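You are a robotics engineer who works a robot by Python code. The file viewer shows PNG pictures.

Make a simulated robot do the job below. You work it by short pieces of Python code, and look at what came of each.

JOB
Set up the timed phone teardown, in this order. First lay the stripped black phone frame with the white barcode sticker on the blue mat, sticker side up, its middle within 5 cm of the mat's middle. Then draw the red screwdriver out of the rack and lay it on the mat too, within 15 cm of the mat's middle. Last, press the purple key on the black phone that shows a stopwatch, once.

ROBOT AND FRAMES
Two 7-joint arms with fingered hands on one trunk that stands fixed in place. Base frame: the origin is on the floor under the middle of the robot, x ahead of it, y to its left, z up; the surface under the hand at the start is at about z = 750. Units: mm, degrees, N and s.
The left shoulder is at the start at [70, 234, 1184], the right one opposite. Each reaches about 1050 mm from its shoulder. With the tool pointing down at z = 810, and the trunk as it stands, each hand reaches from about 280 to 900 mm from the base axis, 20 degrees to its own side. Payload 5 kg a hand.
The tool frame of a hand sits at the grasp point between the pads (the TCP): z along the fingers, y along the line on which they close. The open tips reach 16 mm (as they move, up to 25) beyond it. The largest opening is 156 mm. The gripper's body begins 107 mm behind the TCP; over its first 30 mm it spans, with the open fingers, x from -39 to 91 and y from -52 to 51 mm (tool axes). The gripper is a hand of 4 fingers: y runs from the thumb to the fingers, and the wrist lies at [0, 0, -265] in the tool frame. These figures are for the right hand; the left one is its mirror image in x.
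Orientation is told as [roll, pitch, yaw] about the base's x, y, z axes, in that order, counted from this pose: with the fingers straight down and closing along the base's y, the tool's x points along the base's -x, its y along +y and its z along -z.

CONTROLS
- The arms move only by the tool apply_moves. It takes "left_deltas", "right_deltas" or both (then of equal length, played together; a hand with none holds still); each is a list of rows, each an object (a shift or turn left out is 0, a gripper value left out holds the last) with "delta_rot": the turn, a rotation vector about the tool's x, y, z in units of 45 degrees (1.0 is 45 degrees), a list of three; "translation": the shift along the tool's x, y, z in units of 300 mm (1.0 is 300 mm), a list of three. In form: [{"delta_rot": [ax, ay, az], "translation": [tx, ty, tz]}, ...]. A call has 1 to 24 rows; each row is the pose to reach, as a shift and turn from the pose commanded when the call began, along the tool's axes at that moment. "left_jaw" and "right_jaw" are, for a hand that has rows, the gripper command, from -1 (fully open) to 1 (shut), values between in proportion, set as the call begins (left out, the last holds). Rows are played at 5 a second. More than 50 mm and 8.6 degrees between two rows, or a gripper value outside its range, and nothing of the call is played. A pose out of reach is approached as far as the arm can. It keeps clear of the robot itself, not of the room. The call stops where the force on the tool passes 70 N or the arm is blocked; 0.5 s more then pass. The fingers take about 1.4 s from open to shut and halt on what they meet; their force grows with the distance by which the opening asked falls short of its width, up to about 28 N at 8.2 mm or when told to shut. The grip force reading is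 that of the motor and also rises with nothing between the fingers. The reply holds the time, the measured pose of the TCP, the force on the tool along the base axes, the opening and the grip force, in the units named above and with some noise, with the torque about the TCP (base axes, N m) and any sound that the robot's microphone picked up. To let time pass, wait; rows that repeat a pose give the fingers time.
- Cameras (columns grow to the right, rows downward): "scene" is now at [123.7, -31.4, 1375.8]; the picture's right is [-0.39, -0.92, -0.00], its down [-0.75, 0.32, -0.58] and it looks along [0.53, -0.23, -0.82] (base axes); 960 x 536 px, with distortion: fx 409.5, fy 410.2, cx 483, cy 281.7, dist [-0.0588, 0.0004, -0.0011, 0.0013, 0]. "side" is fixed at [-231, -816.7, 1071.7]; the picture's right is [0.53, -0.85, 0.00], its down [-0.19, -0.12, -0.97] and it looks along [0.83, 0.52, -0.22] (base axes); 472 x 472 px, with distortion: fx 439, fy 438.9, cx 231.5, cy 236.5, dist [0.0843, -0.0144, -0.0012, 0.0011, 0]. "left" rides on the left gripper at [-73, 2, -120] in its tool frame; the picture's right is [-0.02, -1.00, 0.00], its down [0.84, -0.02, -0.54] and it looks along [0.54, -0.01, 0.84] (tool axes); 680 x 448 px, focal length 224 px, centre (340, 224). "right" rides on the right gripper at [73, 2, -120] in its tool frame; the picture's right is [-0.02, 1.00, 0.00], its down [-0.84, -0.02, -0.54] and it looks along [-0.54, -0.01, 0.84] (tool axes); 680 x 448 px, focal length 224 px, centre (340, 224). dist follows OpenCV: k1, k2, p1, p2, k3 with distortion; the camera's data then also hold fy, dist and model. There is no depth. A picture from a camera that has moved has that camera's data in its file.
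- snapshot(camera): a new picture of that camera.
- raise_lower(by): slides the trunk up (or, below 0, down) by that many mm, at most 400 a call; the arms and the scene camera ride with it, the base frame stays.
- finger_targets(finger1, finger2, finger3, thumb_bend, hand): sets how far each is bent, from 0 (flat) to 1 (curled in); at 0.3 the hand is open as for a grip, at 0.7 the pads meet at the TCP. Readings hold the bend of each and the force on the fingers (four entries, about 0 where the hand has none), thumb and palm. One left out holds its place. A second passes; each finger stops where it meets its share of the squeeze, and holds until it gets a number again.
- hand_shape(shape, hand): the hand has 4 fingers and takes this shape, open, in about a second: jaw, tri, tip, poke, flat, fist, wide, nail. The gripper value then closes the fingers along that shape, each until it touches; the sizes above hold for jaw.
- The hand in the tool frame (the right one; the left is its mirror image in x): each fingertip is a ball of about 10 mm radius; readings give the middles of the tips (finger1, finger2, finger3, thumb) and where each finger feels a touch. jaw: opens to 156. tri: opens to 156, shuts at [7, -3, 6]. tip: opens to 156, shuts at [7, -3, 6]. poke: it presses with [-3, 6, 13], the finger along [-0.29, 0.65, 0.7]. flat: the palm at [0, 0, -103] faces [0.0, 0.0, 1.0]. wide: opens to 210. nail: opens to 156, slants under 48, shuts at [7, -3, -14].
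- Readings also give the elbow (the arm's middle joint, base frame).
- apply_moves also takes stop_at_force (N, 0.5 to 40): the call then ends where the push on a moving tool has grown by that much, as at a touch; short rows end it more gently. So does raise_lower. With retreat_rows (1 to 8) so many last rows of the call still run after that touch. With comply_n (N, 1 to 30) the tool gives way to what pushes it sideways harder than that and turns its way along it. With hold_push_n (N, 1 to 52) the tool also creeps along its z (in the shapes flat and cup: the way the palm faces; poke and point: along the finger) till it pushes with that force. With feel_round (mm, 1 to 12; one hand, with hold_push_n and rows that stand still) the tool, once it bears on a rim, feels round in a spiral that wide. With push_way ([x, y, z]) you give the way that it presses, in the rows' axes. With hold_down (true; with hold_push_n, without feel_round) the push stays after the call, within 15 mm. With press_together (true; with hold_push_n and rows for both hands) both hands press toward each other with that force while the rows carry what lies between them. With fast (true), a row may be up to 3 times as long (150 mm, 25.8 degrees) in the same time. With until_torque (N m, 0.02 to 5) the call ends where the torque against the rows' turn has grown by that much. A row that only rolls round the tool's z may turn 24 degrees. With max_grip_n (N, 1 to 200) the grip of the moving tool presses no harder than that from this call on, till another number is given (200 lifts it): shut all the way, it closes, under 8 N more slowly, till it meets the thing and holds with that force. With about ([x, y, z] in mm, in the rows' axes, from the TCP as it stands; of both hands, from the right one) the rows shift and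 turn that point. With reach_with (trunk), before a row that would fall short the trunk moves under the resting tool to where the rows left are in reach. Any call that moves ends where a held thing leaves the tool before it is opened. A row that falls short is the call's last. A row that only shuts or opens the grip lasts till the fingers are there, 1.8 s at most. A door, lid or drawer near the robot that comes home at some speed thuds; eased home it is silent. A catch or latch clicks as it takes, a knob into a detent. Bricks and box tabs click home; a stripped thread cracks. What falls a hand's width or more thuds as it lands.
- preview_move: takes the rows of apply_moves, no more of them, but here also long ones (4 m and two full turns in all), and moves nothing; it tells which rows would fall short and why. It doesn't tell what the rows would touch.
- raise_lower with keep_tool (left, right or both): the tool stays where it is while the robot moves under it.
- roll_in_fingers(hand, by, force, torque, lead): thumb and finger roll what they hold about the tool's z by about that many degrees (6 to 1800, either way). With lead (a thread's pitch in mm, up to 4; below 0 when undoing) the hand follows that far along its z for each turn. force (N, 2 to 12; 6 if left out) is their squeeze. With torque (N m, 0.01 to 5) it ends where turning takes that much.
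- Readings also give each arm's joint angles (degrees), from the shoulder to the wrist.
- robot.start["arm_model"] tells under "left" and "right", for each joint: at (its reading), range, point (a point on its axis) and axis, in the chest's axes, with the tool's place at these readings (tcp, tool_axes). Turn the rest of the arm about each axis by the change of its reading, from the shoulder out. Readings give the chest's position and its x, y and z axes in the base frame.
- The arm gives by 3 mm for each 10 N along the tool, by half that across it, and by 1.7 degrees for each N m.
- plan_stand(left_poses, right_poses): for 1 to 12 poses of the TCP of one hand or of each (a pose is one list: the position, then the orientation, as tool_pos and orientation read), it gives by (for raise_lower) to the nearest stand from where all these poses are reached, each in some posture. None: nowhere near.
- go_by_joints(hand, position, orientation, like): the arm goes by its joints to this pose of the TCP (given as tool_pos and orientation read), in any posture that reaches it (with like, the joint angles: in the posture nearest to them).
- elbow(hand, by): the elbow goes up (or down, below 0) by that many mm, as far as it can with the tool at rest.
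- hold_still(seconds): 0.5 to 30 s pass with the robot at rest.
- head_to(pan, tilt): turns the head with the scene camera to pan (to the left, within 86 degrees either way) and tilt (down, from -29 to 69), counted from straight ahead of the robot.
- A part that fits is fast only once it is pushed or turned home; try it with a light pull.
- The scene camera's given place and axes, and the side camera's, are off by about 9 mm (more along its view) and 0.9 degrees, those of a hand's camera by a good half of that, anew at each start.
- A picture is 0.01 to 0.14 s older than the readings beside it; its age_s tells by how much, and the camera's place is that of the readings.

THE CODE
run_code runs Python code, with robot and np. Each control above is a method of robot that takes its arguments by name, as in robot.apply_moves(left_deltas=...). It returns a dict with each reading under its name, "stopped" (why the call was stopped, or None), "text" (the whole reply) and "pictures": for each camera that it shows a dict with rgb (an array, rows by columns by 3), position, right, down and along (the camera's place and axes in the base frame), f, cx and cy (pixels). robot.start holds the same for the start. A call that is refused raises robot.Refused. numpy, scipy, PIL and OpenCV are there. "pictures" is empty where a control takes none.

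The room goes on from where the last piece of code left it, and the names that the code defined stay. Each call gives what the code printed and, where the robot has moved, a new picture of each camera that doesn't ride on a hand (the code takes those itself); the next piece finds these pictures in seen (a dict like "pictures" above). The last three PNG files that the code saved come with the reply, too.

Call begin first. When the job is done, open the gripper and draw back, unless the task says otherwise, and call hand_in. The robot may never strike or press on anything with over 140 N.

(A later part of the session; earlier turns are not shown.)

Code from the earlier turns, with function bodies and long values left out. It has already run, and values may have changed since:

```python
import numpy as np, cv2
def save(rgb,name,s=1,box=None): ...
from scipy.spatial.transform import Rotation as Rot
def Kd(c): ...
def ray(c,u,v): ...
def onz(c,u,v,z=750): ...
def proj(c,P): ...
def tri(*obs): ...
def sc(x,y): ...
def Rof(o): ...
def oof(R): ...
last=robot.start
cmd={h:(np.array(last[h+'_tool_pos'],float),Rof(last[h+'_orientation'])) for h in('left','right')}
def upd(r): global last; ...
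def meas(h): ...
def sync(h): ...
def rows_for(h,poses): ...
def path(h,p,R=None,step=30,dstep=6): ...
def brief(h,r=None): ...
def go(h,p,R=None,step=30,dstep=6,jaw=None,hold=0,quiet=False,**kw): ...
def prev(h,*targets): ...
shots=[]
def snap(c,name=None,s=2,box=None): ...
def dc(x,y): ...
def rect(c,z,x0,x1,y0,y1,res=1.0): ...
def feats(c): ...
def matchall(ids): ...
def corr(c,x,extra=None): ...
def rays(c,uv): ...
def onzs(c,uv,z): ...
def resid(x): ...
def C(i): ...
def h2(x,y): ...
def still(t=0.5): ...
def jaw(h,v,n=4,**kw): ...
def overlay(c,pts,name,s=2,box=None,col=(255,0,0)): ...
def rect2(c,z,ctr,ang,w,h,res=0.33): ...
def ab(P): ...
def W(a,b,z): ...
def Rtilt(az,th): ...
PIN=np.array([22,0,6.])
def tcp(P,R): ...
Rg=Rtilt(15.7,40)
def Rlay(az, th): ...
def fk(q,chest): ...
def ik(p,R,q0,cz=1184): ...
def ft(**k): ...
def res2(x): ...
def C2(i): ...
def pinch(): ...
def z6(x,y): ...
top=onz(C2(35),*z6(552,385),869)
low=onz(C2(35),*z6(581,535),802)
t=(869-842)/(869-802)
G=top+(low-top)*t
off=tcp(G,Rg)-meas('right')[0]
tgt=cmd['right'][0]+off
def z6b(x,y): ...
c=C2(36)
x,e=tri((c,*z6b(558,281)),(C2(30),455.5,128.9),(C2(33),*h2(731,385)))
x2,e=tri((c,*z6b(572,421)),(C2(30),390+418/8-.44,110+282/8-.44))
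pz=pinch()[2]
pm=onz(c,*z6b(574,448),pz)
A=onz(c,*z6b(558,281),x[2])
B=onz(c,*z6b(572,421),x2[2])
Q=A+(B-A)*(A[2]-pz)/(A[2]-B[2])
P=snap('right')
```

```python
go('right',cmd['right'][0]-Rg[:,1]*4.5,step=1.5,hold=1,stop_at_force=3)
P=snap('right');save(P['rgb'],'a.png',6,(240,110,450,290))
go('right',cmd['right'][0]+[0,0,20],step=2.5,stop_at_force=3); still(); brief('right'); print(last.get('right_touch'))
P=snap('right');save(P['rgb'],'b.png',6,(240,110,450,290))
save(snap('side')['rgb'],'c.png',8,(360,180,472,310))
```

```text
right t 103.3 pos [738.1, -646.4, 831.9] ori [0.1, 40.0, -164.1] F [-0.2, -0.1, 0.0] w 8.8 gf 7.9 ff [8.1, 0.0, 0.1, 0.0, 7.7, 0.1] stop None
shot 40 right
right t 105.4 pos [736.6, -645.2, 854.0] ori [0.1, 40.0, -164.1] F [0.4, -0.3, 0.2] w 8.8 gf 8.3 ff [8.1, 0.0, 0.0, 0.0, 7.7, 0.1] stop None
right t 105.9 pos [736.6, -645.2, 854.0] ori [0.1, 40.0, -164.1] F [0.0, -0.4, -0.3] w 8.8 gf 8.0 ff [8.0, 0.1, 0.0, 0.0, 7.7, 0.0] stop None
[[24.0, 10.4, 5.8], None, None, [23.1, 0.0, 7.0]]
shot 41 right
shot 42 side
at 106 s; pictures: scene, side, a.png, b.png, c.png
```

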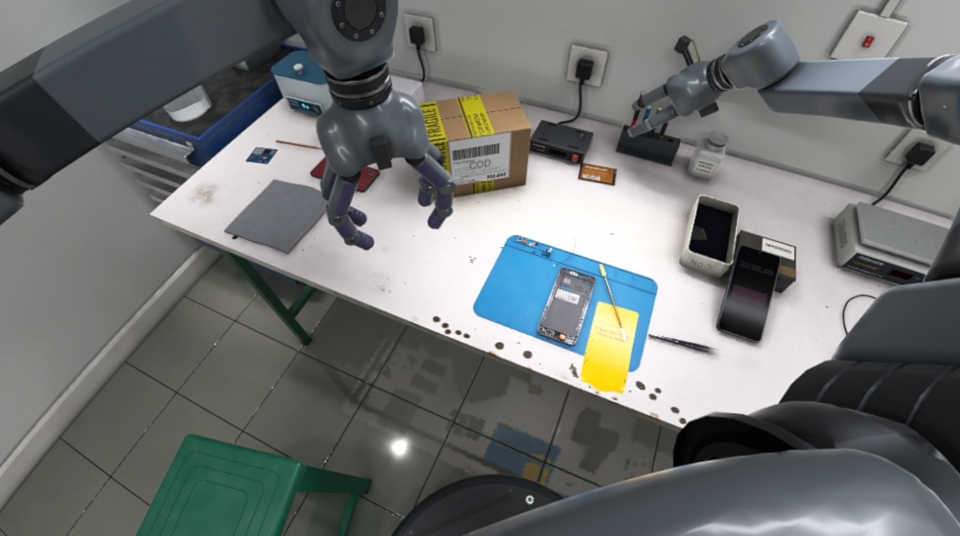

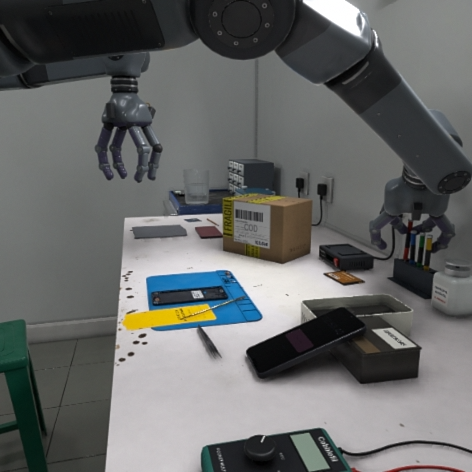

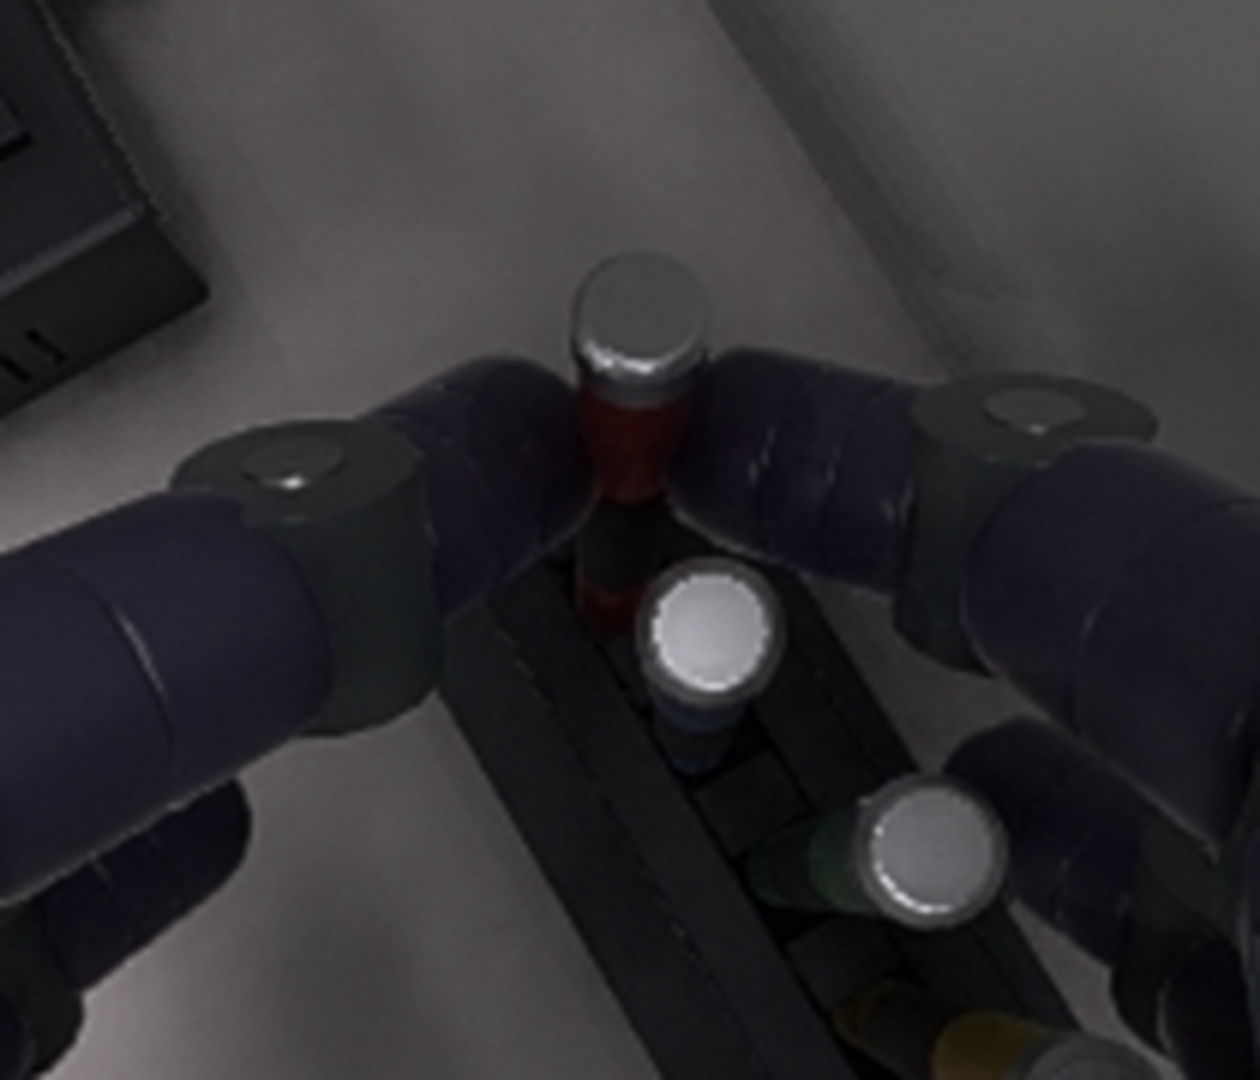

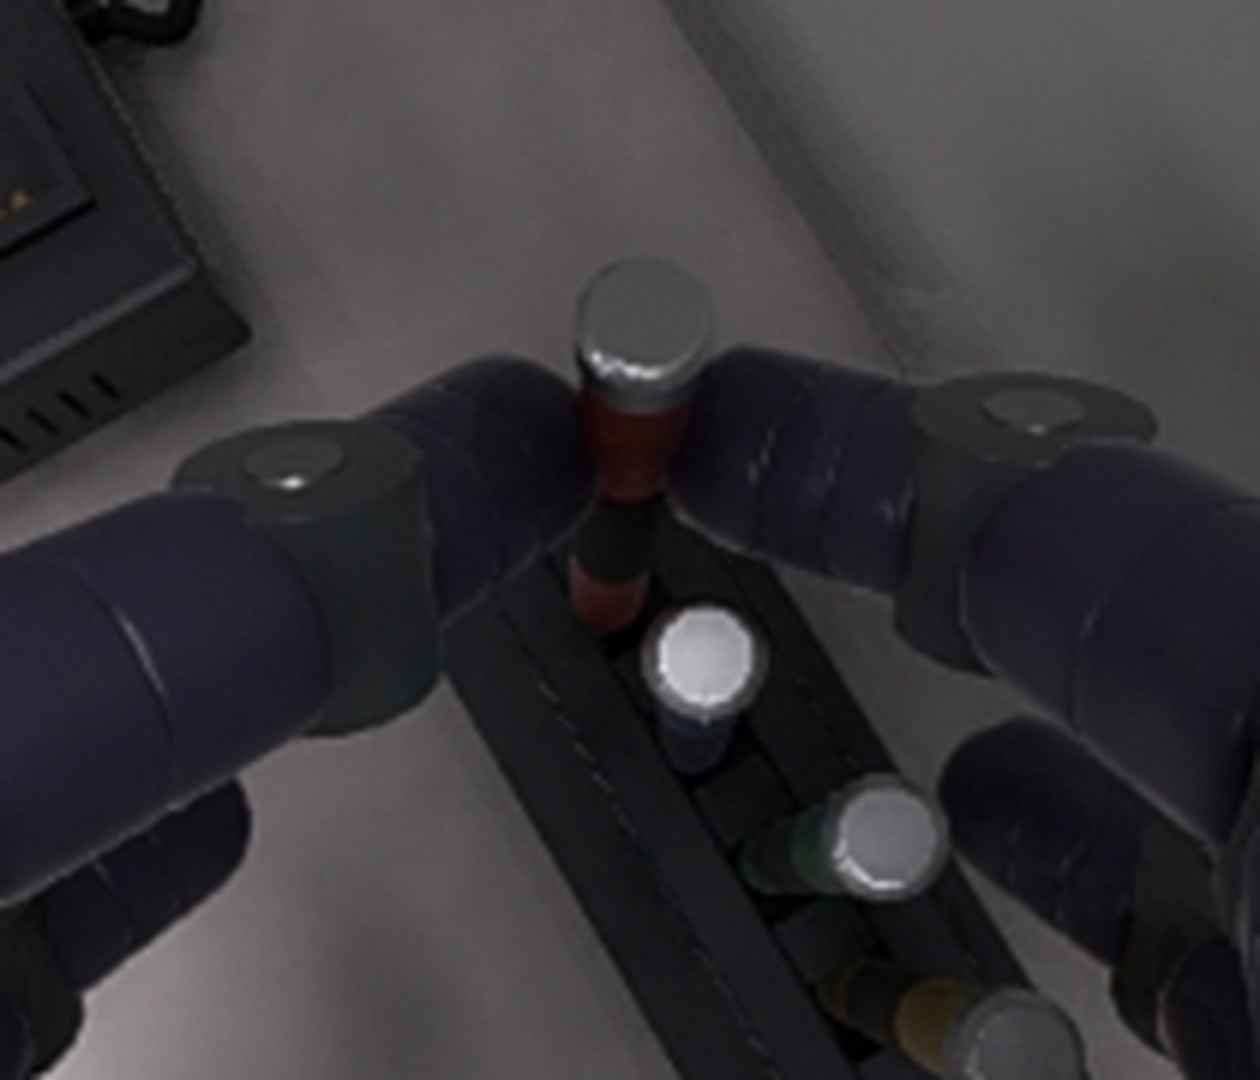

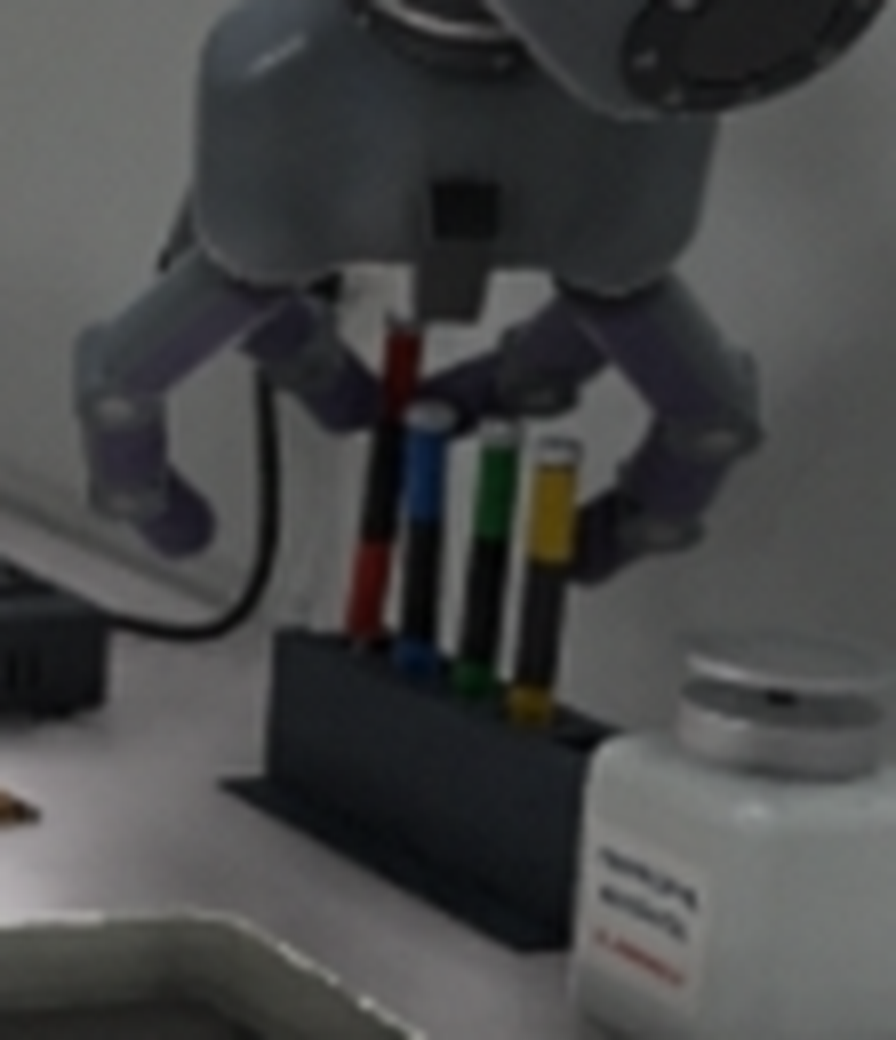

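```python
go('right',cmd['right'][0]+[0,0,40]+Rg[:,1]*3,step=4,stop_at_force=3)
if not last['stopped']:
    go('right',cmd['right'][0]+[0,0,25],step=5,stop_at_force=3)
still(); print(last.get('right_touch'),ab(pinch()))
save(snap('side')['rgb'],'c.png',8,(360,160,472,300))
P=snap('right');save(P['rgb'],'b.png',6,(240,110,450,290))
```

```text
right t 108.5 pos [737.7, -648.9, 891.0] ori [0.1, 40.0, -164.1] F [-0.4, -0.4, -0.4] w 8.8 gf 7.4 ff [7.9, 0.1, 0.1, 0.0, 7.7, 0.1] stop None
right t 110.0 pos [738.1, -647.0, 917.6] ori [0.1, 40.0, -164.1] F [0.1, 0.7, -0.4] w 8.8 gf 7.7 ff [8.0, 0.0, 0.0, 0.0, 7.7, 0.1] stop None
[[23.6, 10.2, 6.1], None, None, [22.4, 1.1, 6.3]] [-10.  462.7 927. ]
shot 43 side
shot 44 right
at 110 s; pictures: scene, side, c.png, b.png
```

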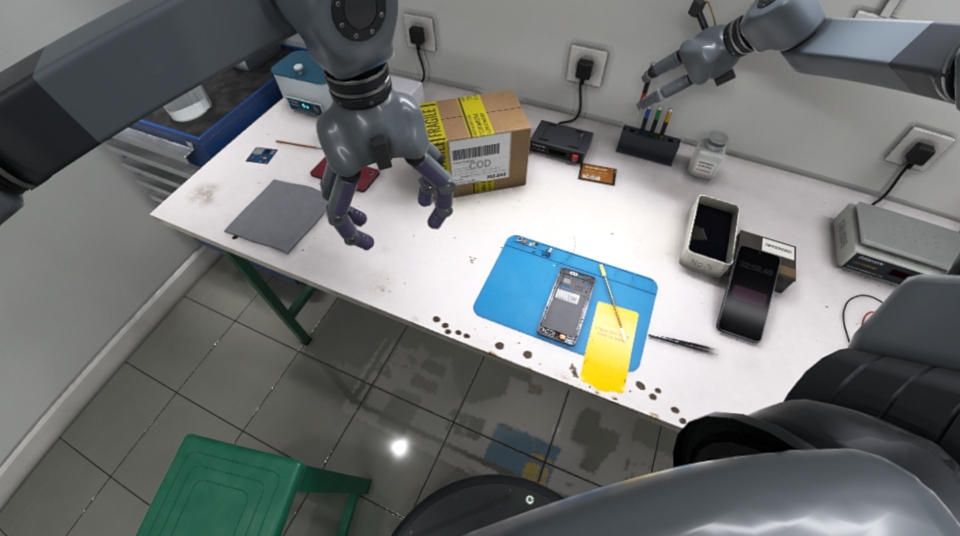

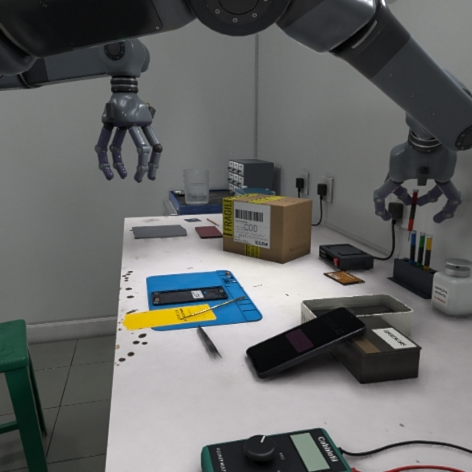

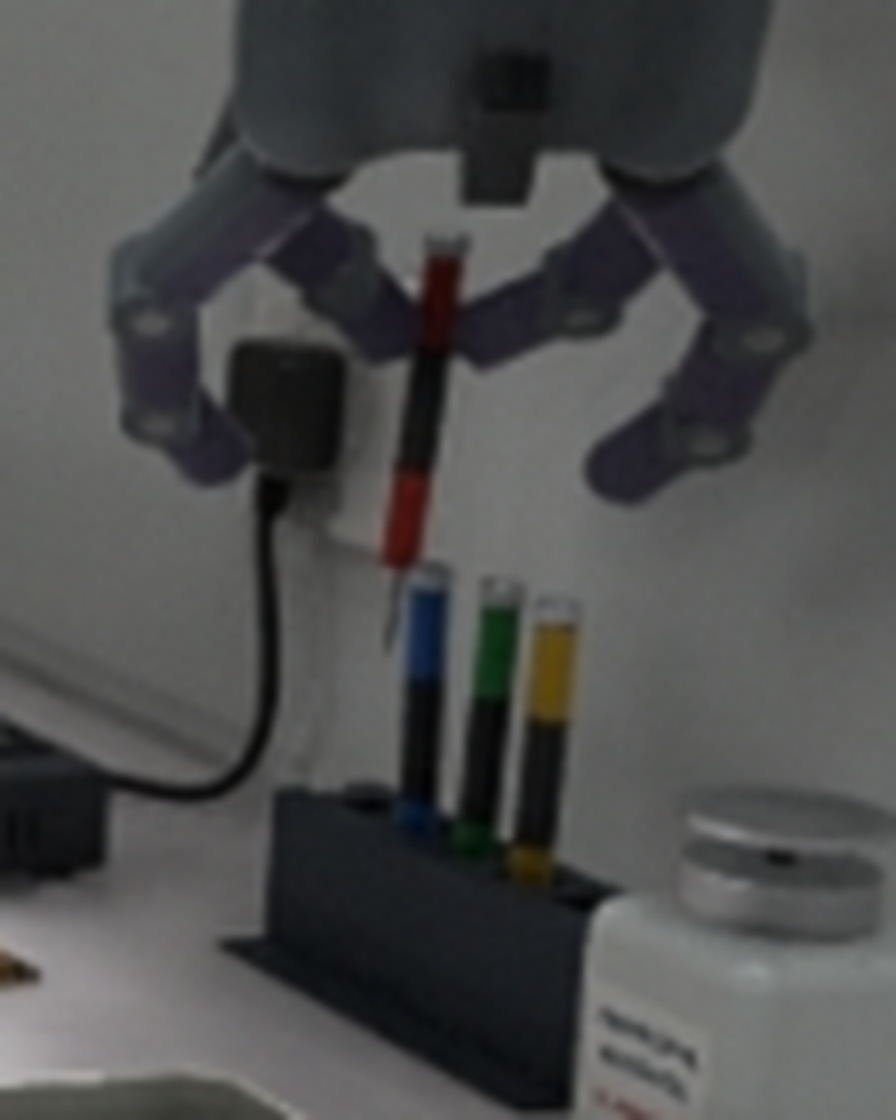

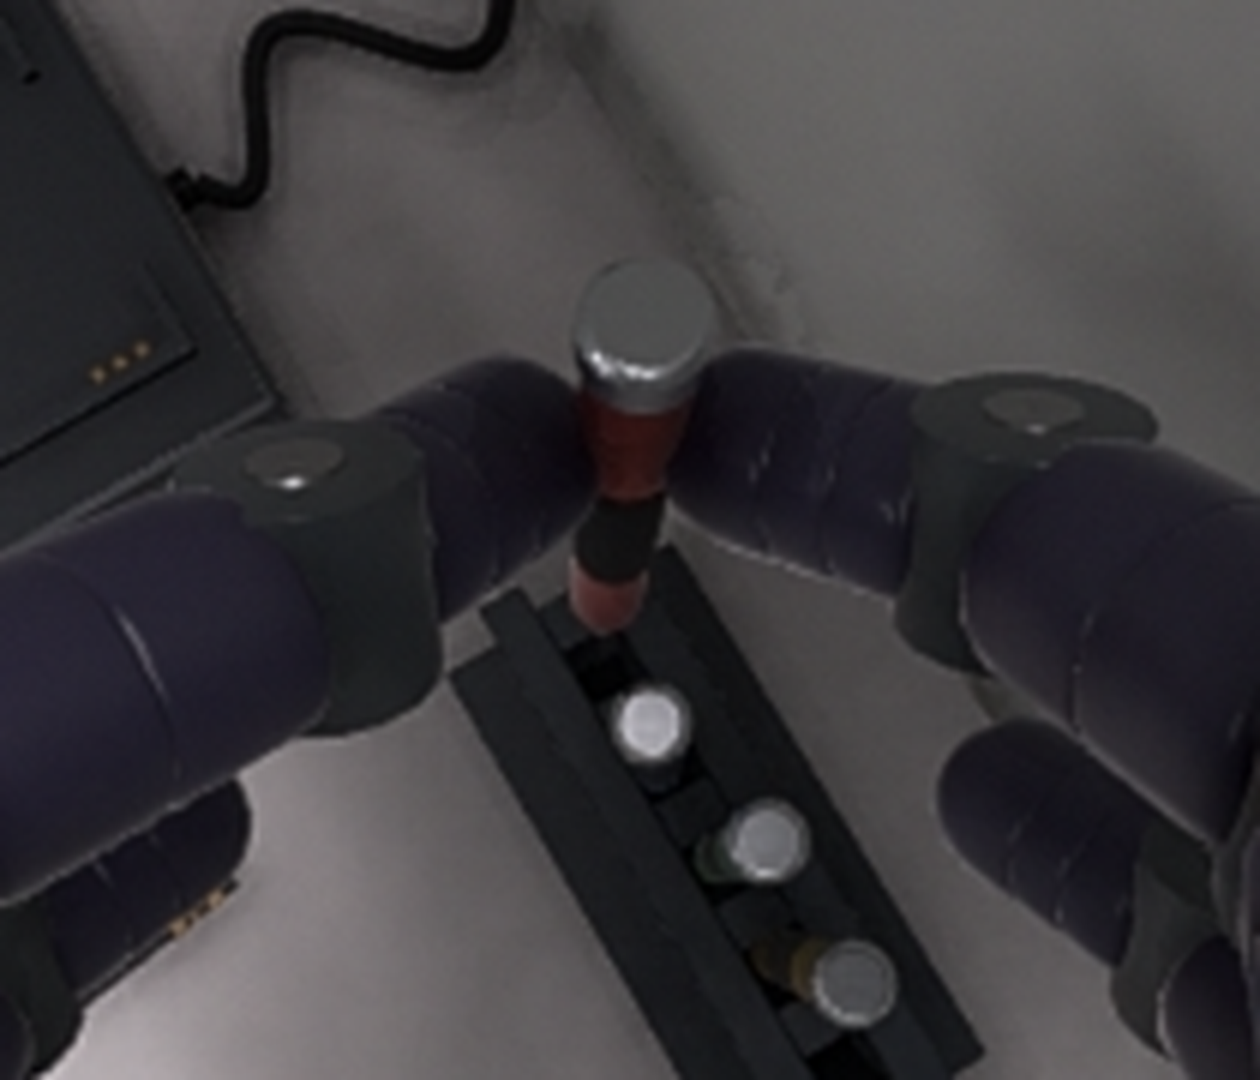

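```python
go('right',cmd['right'][0]+[0,0,35],step=10)
go('right',tcp(W(0,330,960),Rg),step=16)
go('right',tcp(W(20,180,880),Rg),step=16)
print(last.get('right_touch'),last['right_joint angles'],last['right_elbow'],last['chest position'])
R1=Rg@Rot.from_rotvec([0,0,90],degrees=True).as_matrix()
for az in (15,5,-5):
    Rl=Rlay(az,42)
    print(az);prev('right',(tcp(W(20,180,880),R1),R1),(tcp(W(20,180,850),Rl),Rl),(tcp(W(70,-45,810),Rl),Rl),(tcp(W(70,-45,765),Rl),Rl))
    print(robot.plan_stand(right_poses=[[*tcp(W(70,-45,765),Rl),*oof(Rl)]])['text'])
```

```text
right t 111.6 pos [738.1, -648.3, 951.2] ori [0.1, 40.0, -164.1] F [-0.3, 0.6, 0.4] w 8.8 gf 7.5 ff [7.9, 0.0, 0.0, 0.1, 7.7, 0.0] stop None
right t 113.8 pos [648.9, -547.6, 947.8] ori [0.3, 40.1, -164.1] F [-0.3, 0.2, -0.2] w 8.7 gf 7.4 ff [7.7, 0.0, 0.0, 0.0, 7.6, 0.0] stop None
right t 116.4 pos [555.1, -430.4, 869.5] ori [0.2, 40.0, -164.0] F [-0.6, 0.4, -0.1] w 8.7 gf 8.1 ff [7.6, 0.0, 0.0, 0.0, 7.6, 0.0] stop None
[[24.8, 10.1, 5.8], None, None, [22.5, 0.8, 7.4]] [13.3, 118.2, -49.5, 119.1, -50.2, 9.7, -122.8] [58.7, -553.5, 1325.3] [-0.3, -0.4, 1178.1]
15
right hand would fall short: row 16, 17, 18 (row 16: joint 5, 7 at its end (1 is at the shoulder); short by 59.0 mm and 1.0 degrees; another posture of the arm reaches the last pose; with reach_with the robot looks for a place from which the rows are in reach)
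right fingertips at the last pose, as now bent (base frame): [[444.0, -214.0, 763.0], [465.0, -176.0, 795.0], [490.0, -269.0, 795.0], [450.0, -236.0, 763.0]]
by: 0.0
5
right hand would fall short: row 16, 17, 18 (row 16: joint 4, 7 at its end (1 is at the shoulder); short by 21.0 mm and 0.0 degrees; another posture of the arm reaches the last pose; with reach_with the robot looks for a place from which the rows are in reach)
right fingertips at the last pose, as now bent (base frame): [[447.0, -213.0, 763.0], [474.0, -180.0, 795.0], [483.0, -275.0, 795.0], [449.0, -236.0, 763.0]]
by: 0.0
-5
right hand would fall short: row 17, 18, 19 (row 17: joint 4, 7 at its end (1 is at the shoulder); short by 28.0 mm and 0.0 degrees; another posture of the arm reaches the last pose; with reach_with the robot looks for a place from which the rows are in reach)
right fingertips at the last pose, as now bent (base frame): [[450.0, -213.0, 763.0], [482.0, -185.0, 795.0], [474.0, -281.0, 795.0], [448.0, -236.0, 763.0]]
by: 0.0
at 116 s; pictures: scene, side
```

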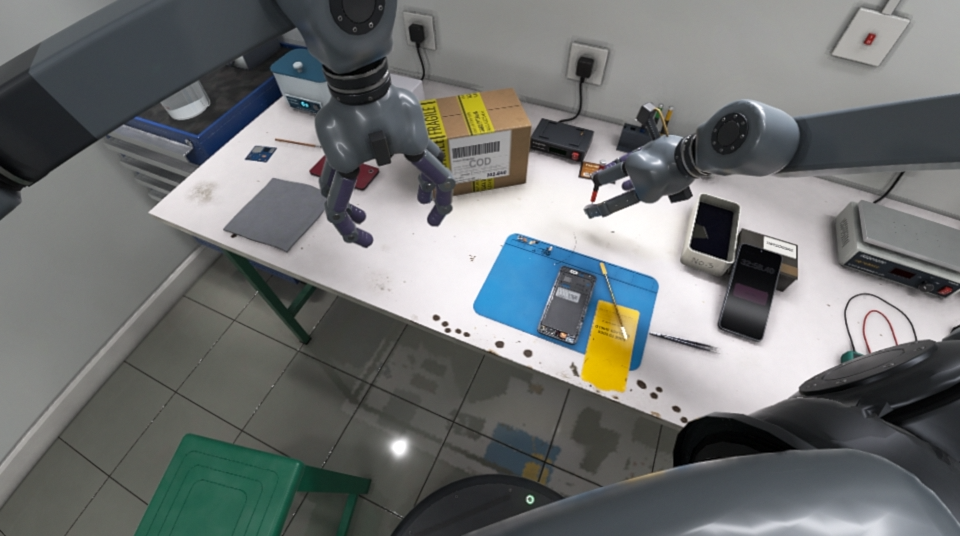

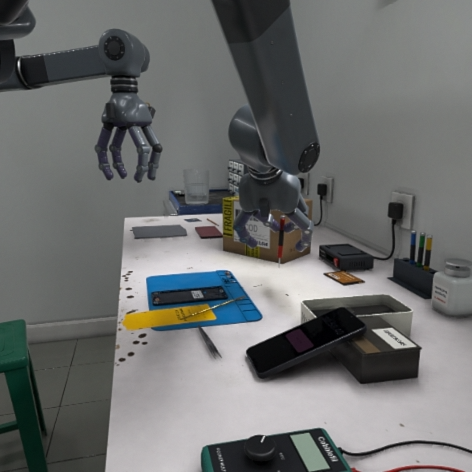

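```python
r=upd(robot.raise_lower(by=150,keep_tool='right'));brief('right');print(r['right_joint angles'],r['right_elbow'],r['chest position'],r['left_tool_pos'],r.get('right_touch'))
sync('left');sync('right')
for az in (25,15,5):
    Rl=Rlay(az,42)
    print(az);prev('right',(tcp(W(20,180,880),R1),R1),(tcp(W(20,180,850),Rl),Rl),(tcp(W(70,-45,810),Rl),Rl),(tcp(W(70,-45,765),Rl),Rl))
```

```text
right t 119.3 pos [554.7, -429.9, 868.9] ori [0.1, 40.0, -164.1] F [-0.1, -0.5, -0.1] w 8.7 gf 7.7 ff [7.7, 0.0, 0.0, 0.1, 7.5, 0.0] stop None
[-16.4, 101.8, -33.1, 107.2, -54.9, -1.0, -127.6] [114.6, -582.6, 1370.3] [0.6, -0.7, 1328.0] [518.5, -57.4, 1130.9] [[23.5, 9.9, 6.6], None, None, [23.1, 0.6, 6.9]]
25
right hand would fall short: row 14, 15, 16, 17 (row 14: joint 3 at its end (1 is at the shoulder); short by 56.0 mm and 0.0 degrees; another posture of the arm reaches the last pose; with reach_with the robot looks for a place from which the rows are in reach)
right fingertips at the last pose, as now bent (base frame): [[443.0, -214.0, 766.0], [458.0, -173.0, 798.0], [498.0, -260.0, 798.0], [453.0, -234.0, 766.0]]
15
right hand would fall short: row 14, 15, 16, 17, 18, 19 (row 14: joint 5, 7 at its end (1 is at the shoulder); short by 1.0 mm and 20.0 degrees; another posture of the arm reaches the last pose; with reach_with the robot looks for a place from which the rows are in reach)
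right fingertips at the last pose, as now bent (base frame): [[446.0, -213.0, 766.0], [467.0, -175.0, 798.0], [492.0, -268.0, 798.0], [452.0, -235.0, 766.0]]
5
right hand would fall short: row 14, 15, 16, 17, 18, 19 (row 14: joint 5, 7 at its end (1 is at the shoulder); short by 1.0 mm and 13.0 degrees; another posture of the arm reaches the last pose; with reach_with the robot looks for a place from which the rows are in reach)
right fingertips at the last pose, as now bent (base frame): [[449.0, -212.0, 766.0], [476.0, -178.0, 798.0], [485.0, -274.0, 798.0], [451.0, -235.0, 766.0]]
at 119 s; pictures: scene, side
```

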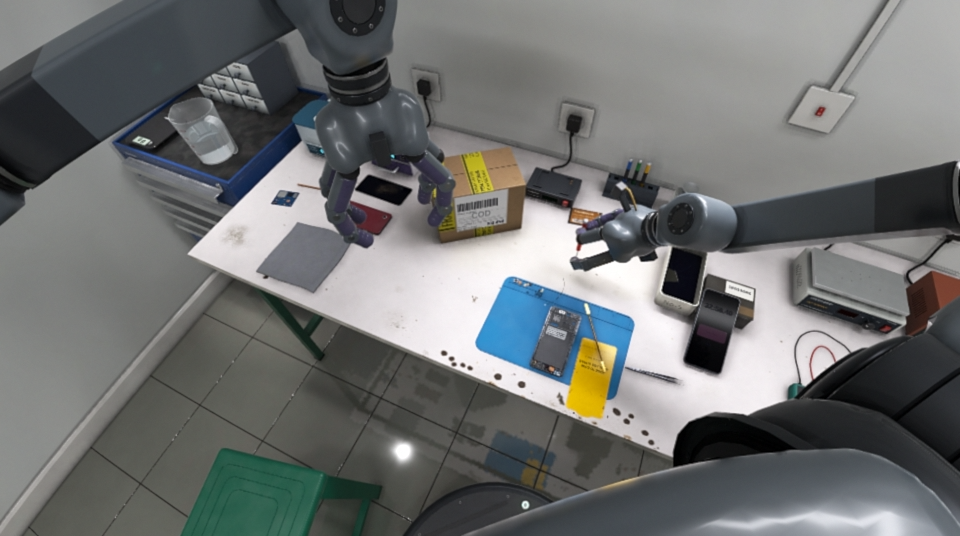

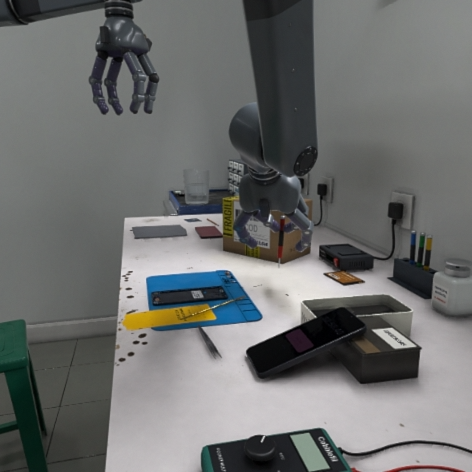

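```python
qc=np.array(last['right_joint angles']);ch=np.array(last['chest position'])
for az in (25,15,5):
    Rl=Rlay(az,42);q0=qc.copy();q0[5]=-35;q0[6]=20
    q1,e,el=ik(tcp(W(70,-45,815),Rl),Rl,q0,ch[2]);print(az,q1,round(e,1),el)
    q2,e,el=ik(tcp(W(70,-45,765),Rl),Rl,q1,ch[2]);print('  ',q2,round(e,1),el)
    ps=[fk(qc+(q1-qc)*t,ch)[:2] for t in np.linspace(0,1,21)[1:]]
    ps+=[(tcp(W(70,-45,z),Rl),Rl) for z in(790,765)]
    print(robot.preview_move(right_deltas=rows_for('right',ps))['text'])
    print([ab(p+R@PIN).round().tolist() for p,R in ps[::4]])
```

```text
25 [-19.2  84.  -43.6 125.2 -41.1 -24.5  11. ] 0.0 [  72.9 -580.6 1264.5]
   [-18.3  75.2 -45.4 117.3 -45.1 -21.6   9.1] 0.0 [  56.5 -567.2 1214.1]
every row is in reach
right fingertips at the last pose, as now bent (base frame): [[443.0, -214.0, 766.0], [458.0, -173.0, 798.0], [498.0, -260.0, 798.0], [453.0, -234.0, 766.0]]
[[22.0, 172.0, 874.0], [31.0, 135.0, 856.0], [38.0, 94.0, 838.0], [47.0, 46.0, 824.0], [59.0, -5.0, 816.0], [70.0, -45.0, 790.0]]
15 [-18.3  79.5 -46.4 127.9 -35.6 -36.3   7.7] 0.0 [  63.9 -574.6 1237.8]
   [-17.6  71.6 -48.2 119.7 -40.2 -33.2   7.4] 0.0 [  50.4 -559.3 1193.9]
right hand would fall short: row 20, 21, 22 (row 20: joint 3, 7 at its end (1 is at the shoulder); short by 5.0 mm and 176.0 degrees; another posture of the arm reaches the last pose; with reach_with the robot looks for a place from which the rows are in reach)
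right fingertips at the last pose, as now bent (base frame): [[446.0, -213.0, 766.0], [467.0, -175.0, 798.0], [492.0, -268.0, 798.0], [452.0, -235.0, 766.0]]
[[23.0, 172.0, 874.0], [35.0, 136.0, 857.0], [43.0, 94.0, 841.0], [51.0, 47.0, 826.0], [61.0, -4.0, 817.0], [70.0, -45.0, 790.0]]
5 [-17.3  73.4 -48.4 129.2 -32.7 -47.7   6.3] 0.0 [  53.9 -563.2 1203.4]
   [-16.6  66.9 -50.3 120.9 -37.3 -44.3   7.3] 0.0 [  44.  -546.7 1167.6]
right hand would fall short: row 20, 21, 22 (row 20: joint 3, 7 at its end (1 is at the shoulder); short by 6.0 mm and 171.0 degrees; another posture of the arm reaches the last pose; with reach_with the robot looks for a place from which the rows are in reach)
right fingertips at the last pose, as now bent (base frame): [[449.0, -212.0, 766.0], [476.0, -178.0, 798.0], [485.0, -274.0, 798.0], [451.0, -235.0, 766.0]]
[[24.0, 172.0, 874.0], [40.0, 137.0, 859.0], [49.0, 97.0, 843.0], [55.0, 51.0, 828.0], [63.0, -2.0, 818.0], [70.0, -45.0, 790.0]]
at 119 s; pictures: scene, side
```

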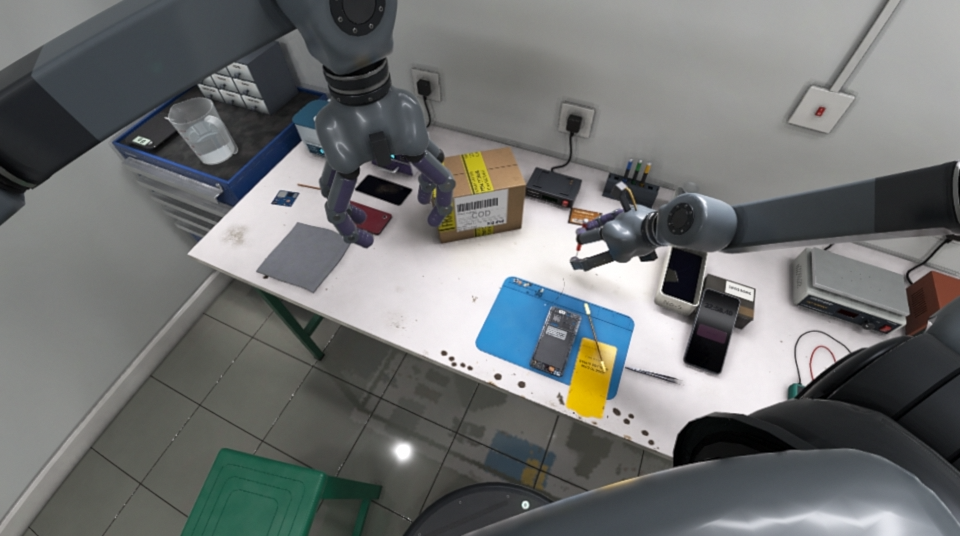

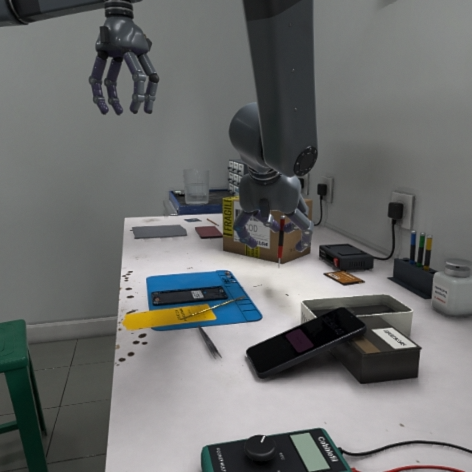

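```python
Rl=Rlay(10,42);q0=qc.copy();q0[5]=-35;q0[6]=20
q1,e,el=ik(tcp(W(70,-45,835),Rl),Rl,q0,ch[2])
PS=[fk(qc+(q1-qc)*t,ch)[:2] for t in np.linspace(0,1,46)[1:]]
print('tip z',[round((p+R@(PIN+90*np.array([-np.sin(np.radians(40)),0,np.cos(np.radians(40))])))[2]) for p,R in PS[::4]])
def play(h,ps,**kw):
    pv=robot.preview_move(**{h+'_deltas':rows_for(h,ps)})['text']
    if not pv.startswith('every row'): print(pv); return None
    r=upd(robot.apply_moves(**{h+'_deltas':rows_for(h,ps)},**kw))
    if r['stopped']: sync(h)
    else: cmd[h]=ps[-1]
    brief(h);print(r[h+'_joint angles'],r.get(h+'_touch'));return r
r=play('right',PS[:15])
P=snap('right');save(P['rgb'],'a.png',6,(240,110,450,290))
if r and not r['stopped']:
    r=play('right',PS[15:30])
    P=snap('right');save(P['rgb'],'b.png',6,(240,110,450,290))
```

```text
tip z [787, 784, 785, 789, 795, 803, 811, 818, 825, 829, 832, 832]
right t 123.0 pos [533.6, -344.9, 856.1] ori [-43.5, 20.2, 127.5] F [0.5, 0.4, -0.2] w 8.5 gf 7.8 ff [7.7, 0.1, 0.0, 0.0, 7.5, 0.1] stop None
[-8.3, 93.3, -45.9, 115.8, -43.9, -15.0, -87.3] [[24.0, 9.6, 6.5], None, None, [23.1, 0.9, 6.4]]
shot 45 right
right t 126.4 pos [501.2, -280.0, 853.9] ori [-45.7, -24.0, 82.6] F [0.2, 0.3, -0.5] w 8.5 gf 7.8 ff [7.7, 0.1, 0.0, 0.1, 7.4, 0.0] stop None
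[-10.0, 87.1, -49.8, 123.5, -39.8, -29.6, -37.2] [[23.8, 9.9, 5.9], None, None, [22.4, 0.7, 6.1]]
shot 46 right
at 126 s; pictures: scene, side, a.png, b.png
```

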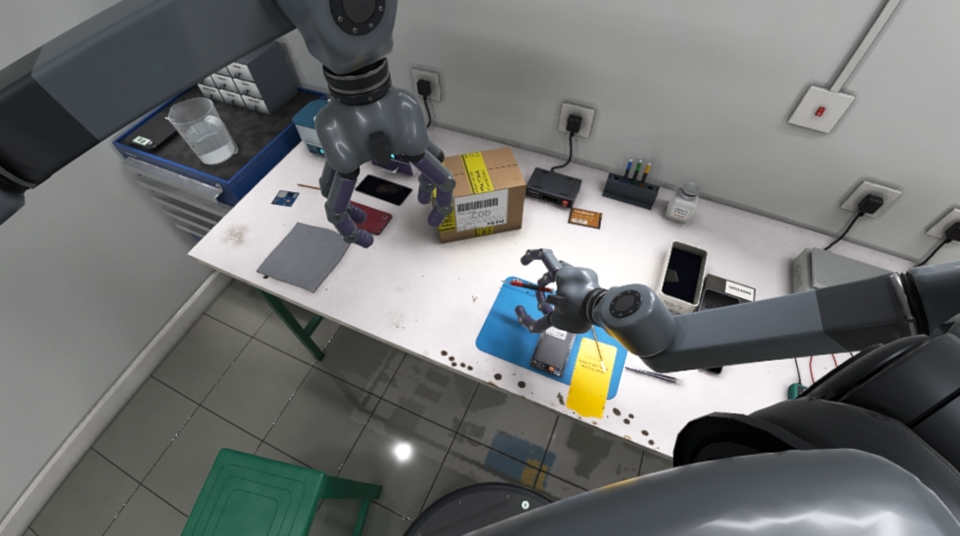

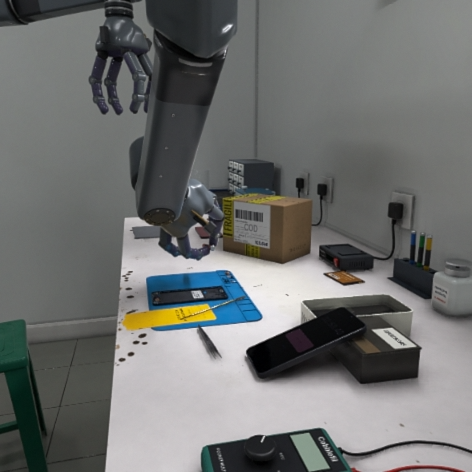

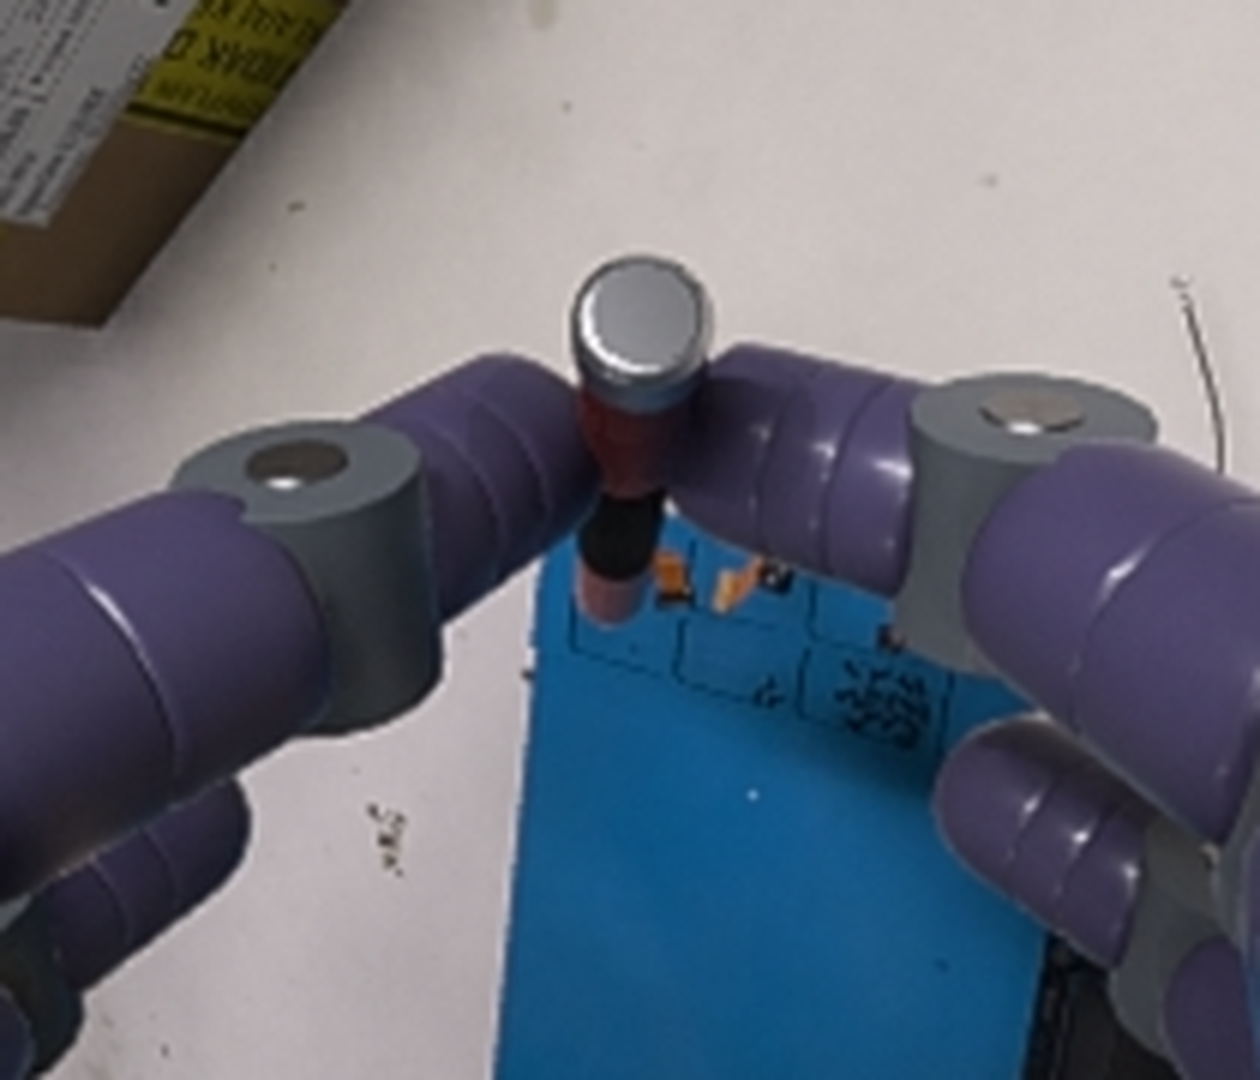

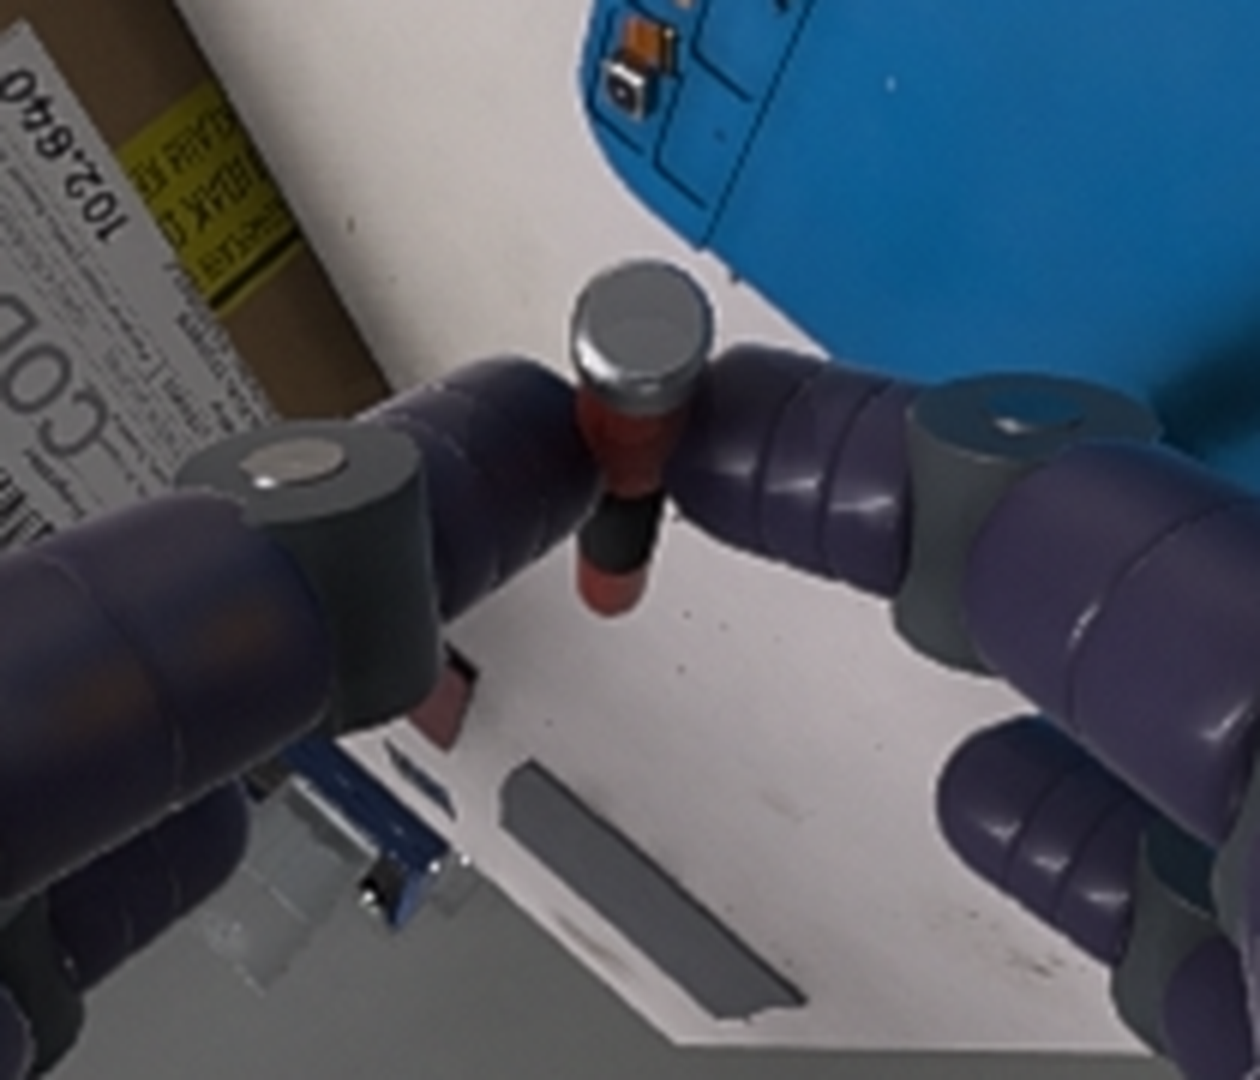

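```python
r=play('right',PS[30:]); still()
P=snap('right');save(P['rgb'],'a.png',6,(240,110,450,290)); iR=len(shots)-1
P=snap('side');save(P['rgb'],'b.png',8,(110,200,260,320)); iD=len(shots)-1
P=snap('scene');save(P['rgb'],'c.png',8,(440,250,600,390)); iS=len(shots)-1
print(ab(pinch()))
```

```text
right t 129.9 pos [461.4, -227.9, 856.1] ori [-0.3, -48.1, 10.1] F [-0.5, 0.2, -0.6] w 8.5 gf 7.5 ff [7.7, 0.1, 0.0, 0.1, 7.5, 0.0] stop None
[-16.7, 79.6, -48.0, 131.6, -32.3, -43.4, 7.4] [[24.2, 9.8, 5.9], None, None, [23.2, 1.7, 6.4]]
shot 47 right
shot 48 side
shot 49 scene
[ 70.3 -44.2 835.7]
at 130 s; pictures: scene, side, a.png, b.png, c.png
```

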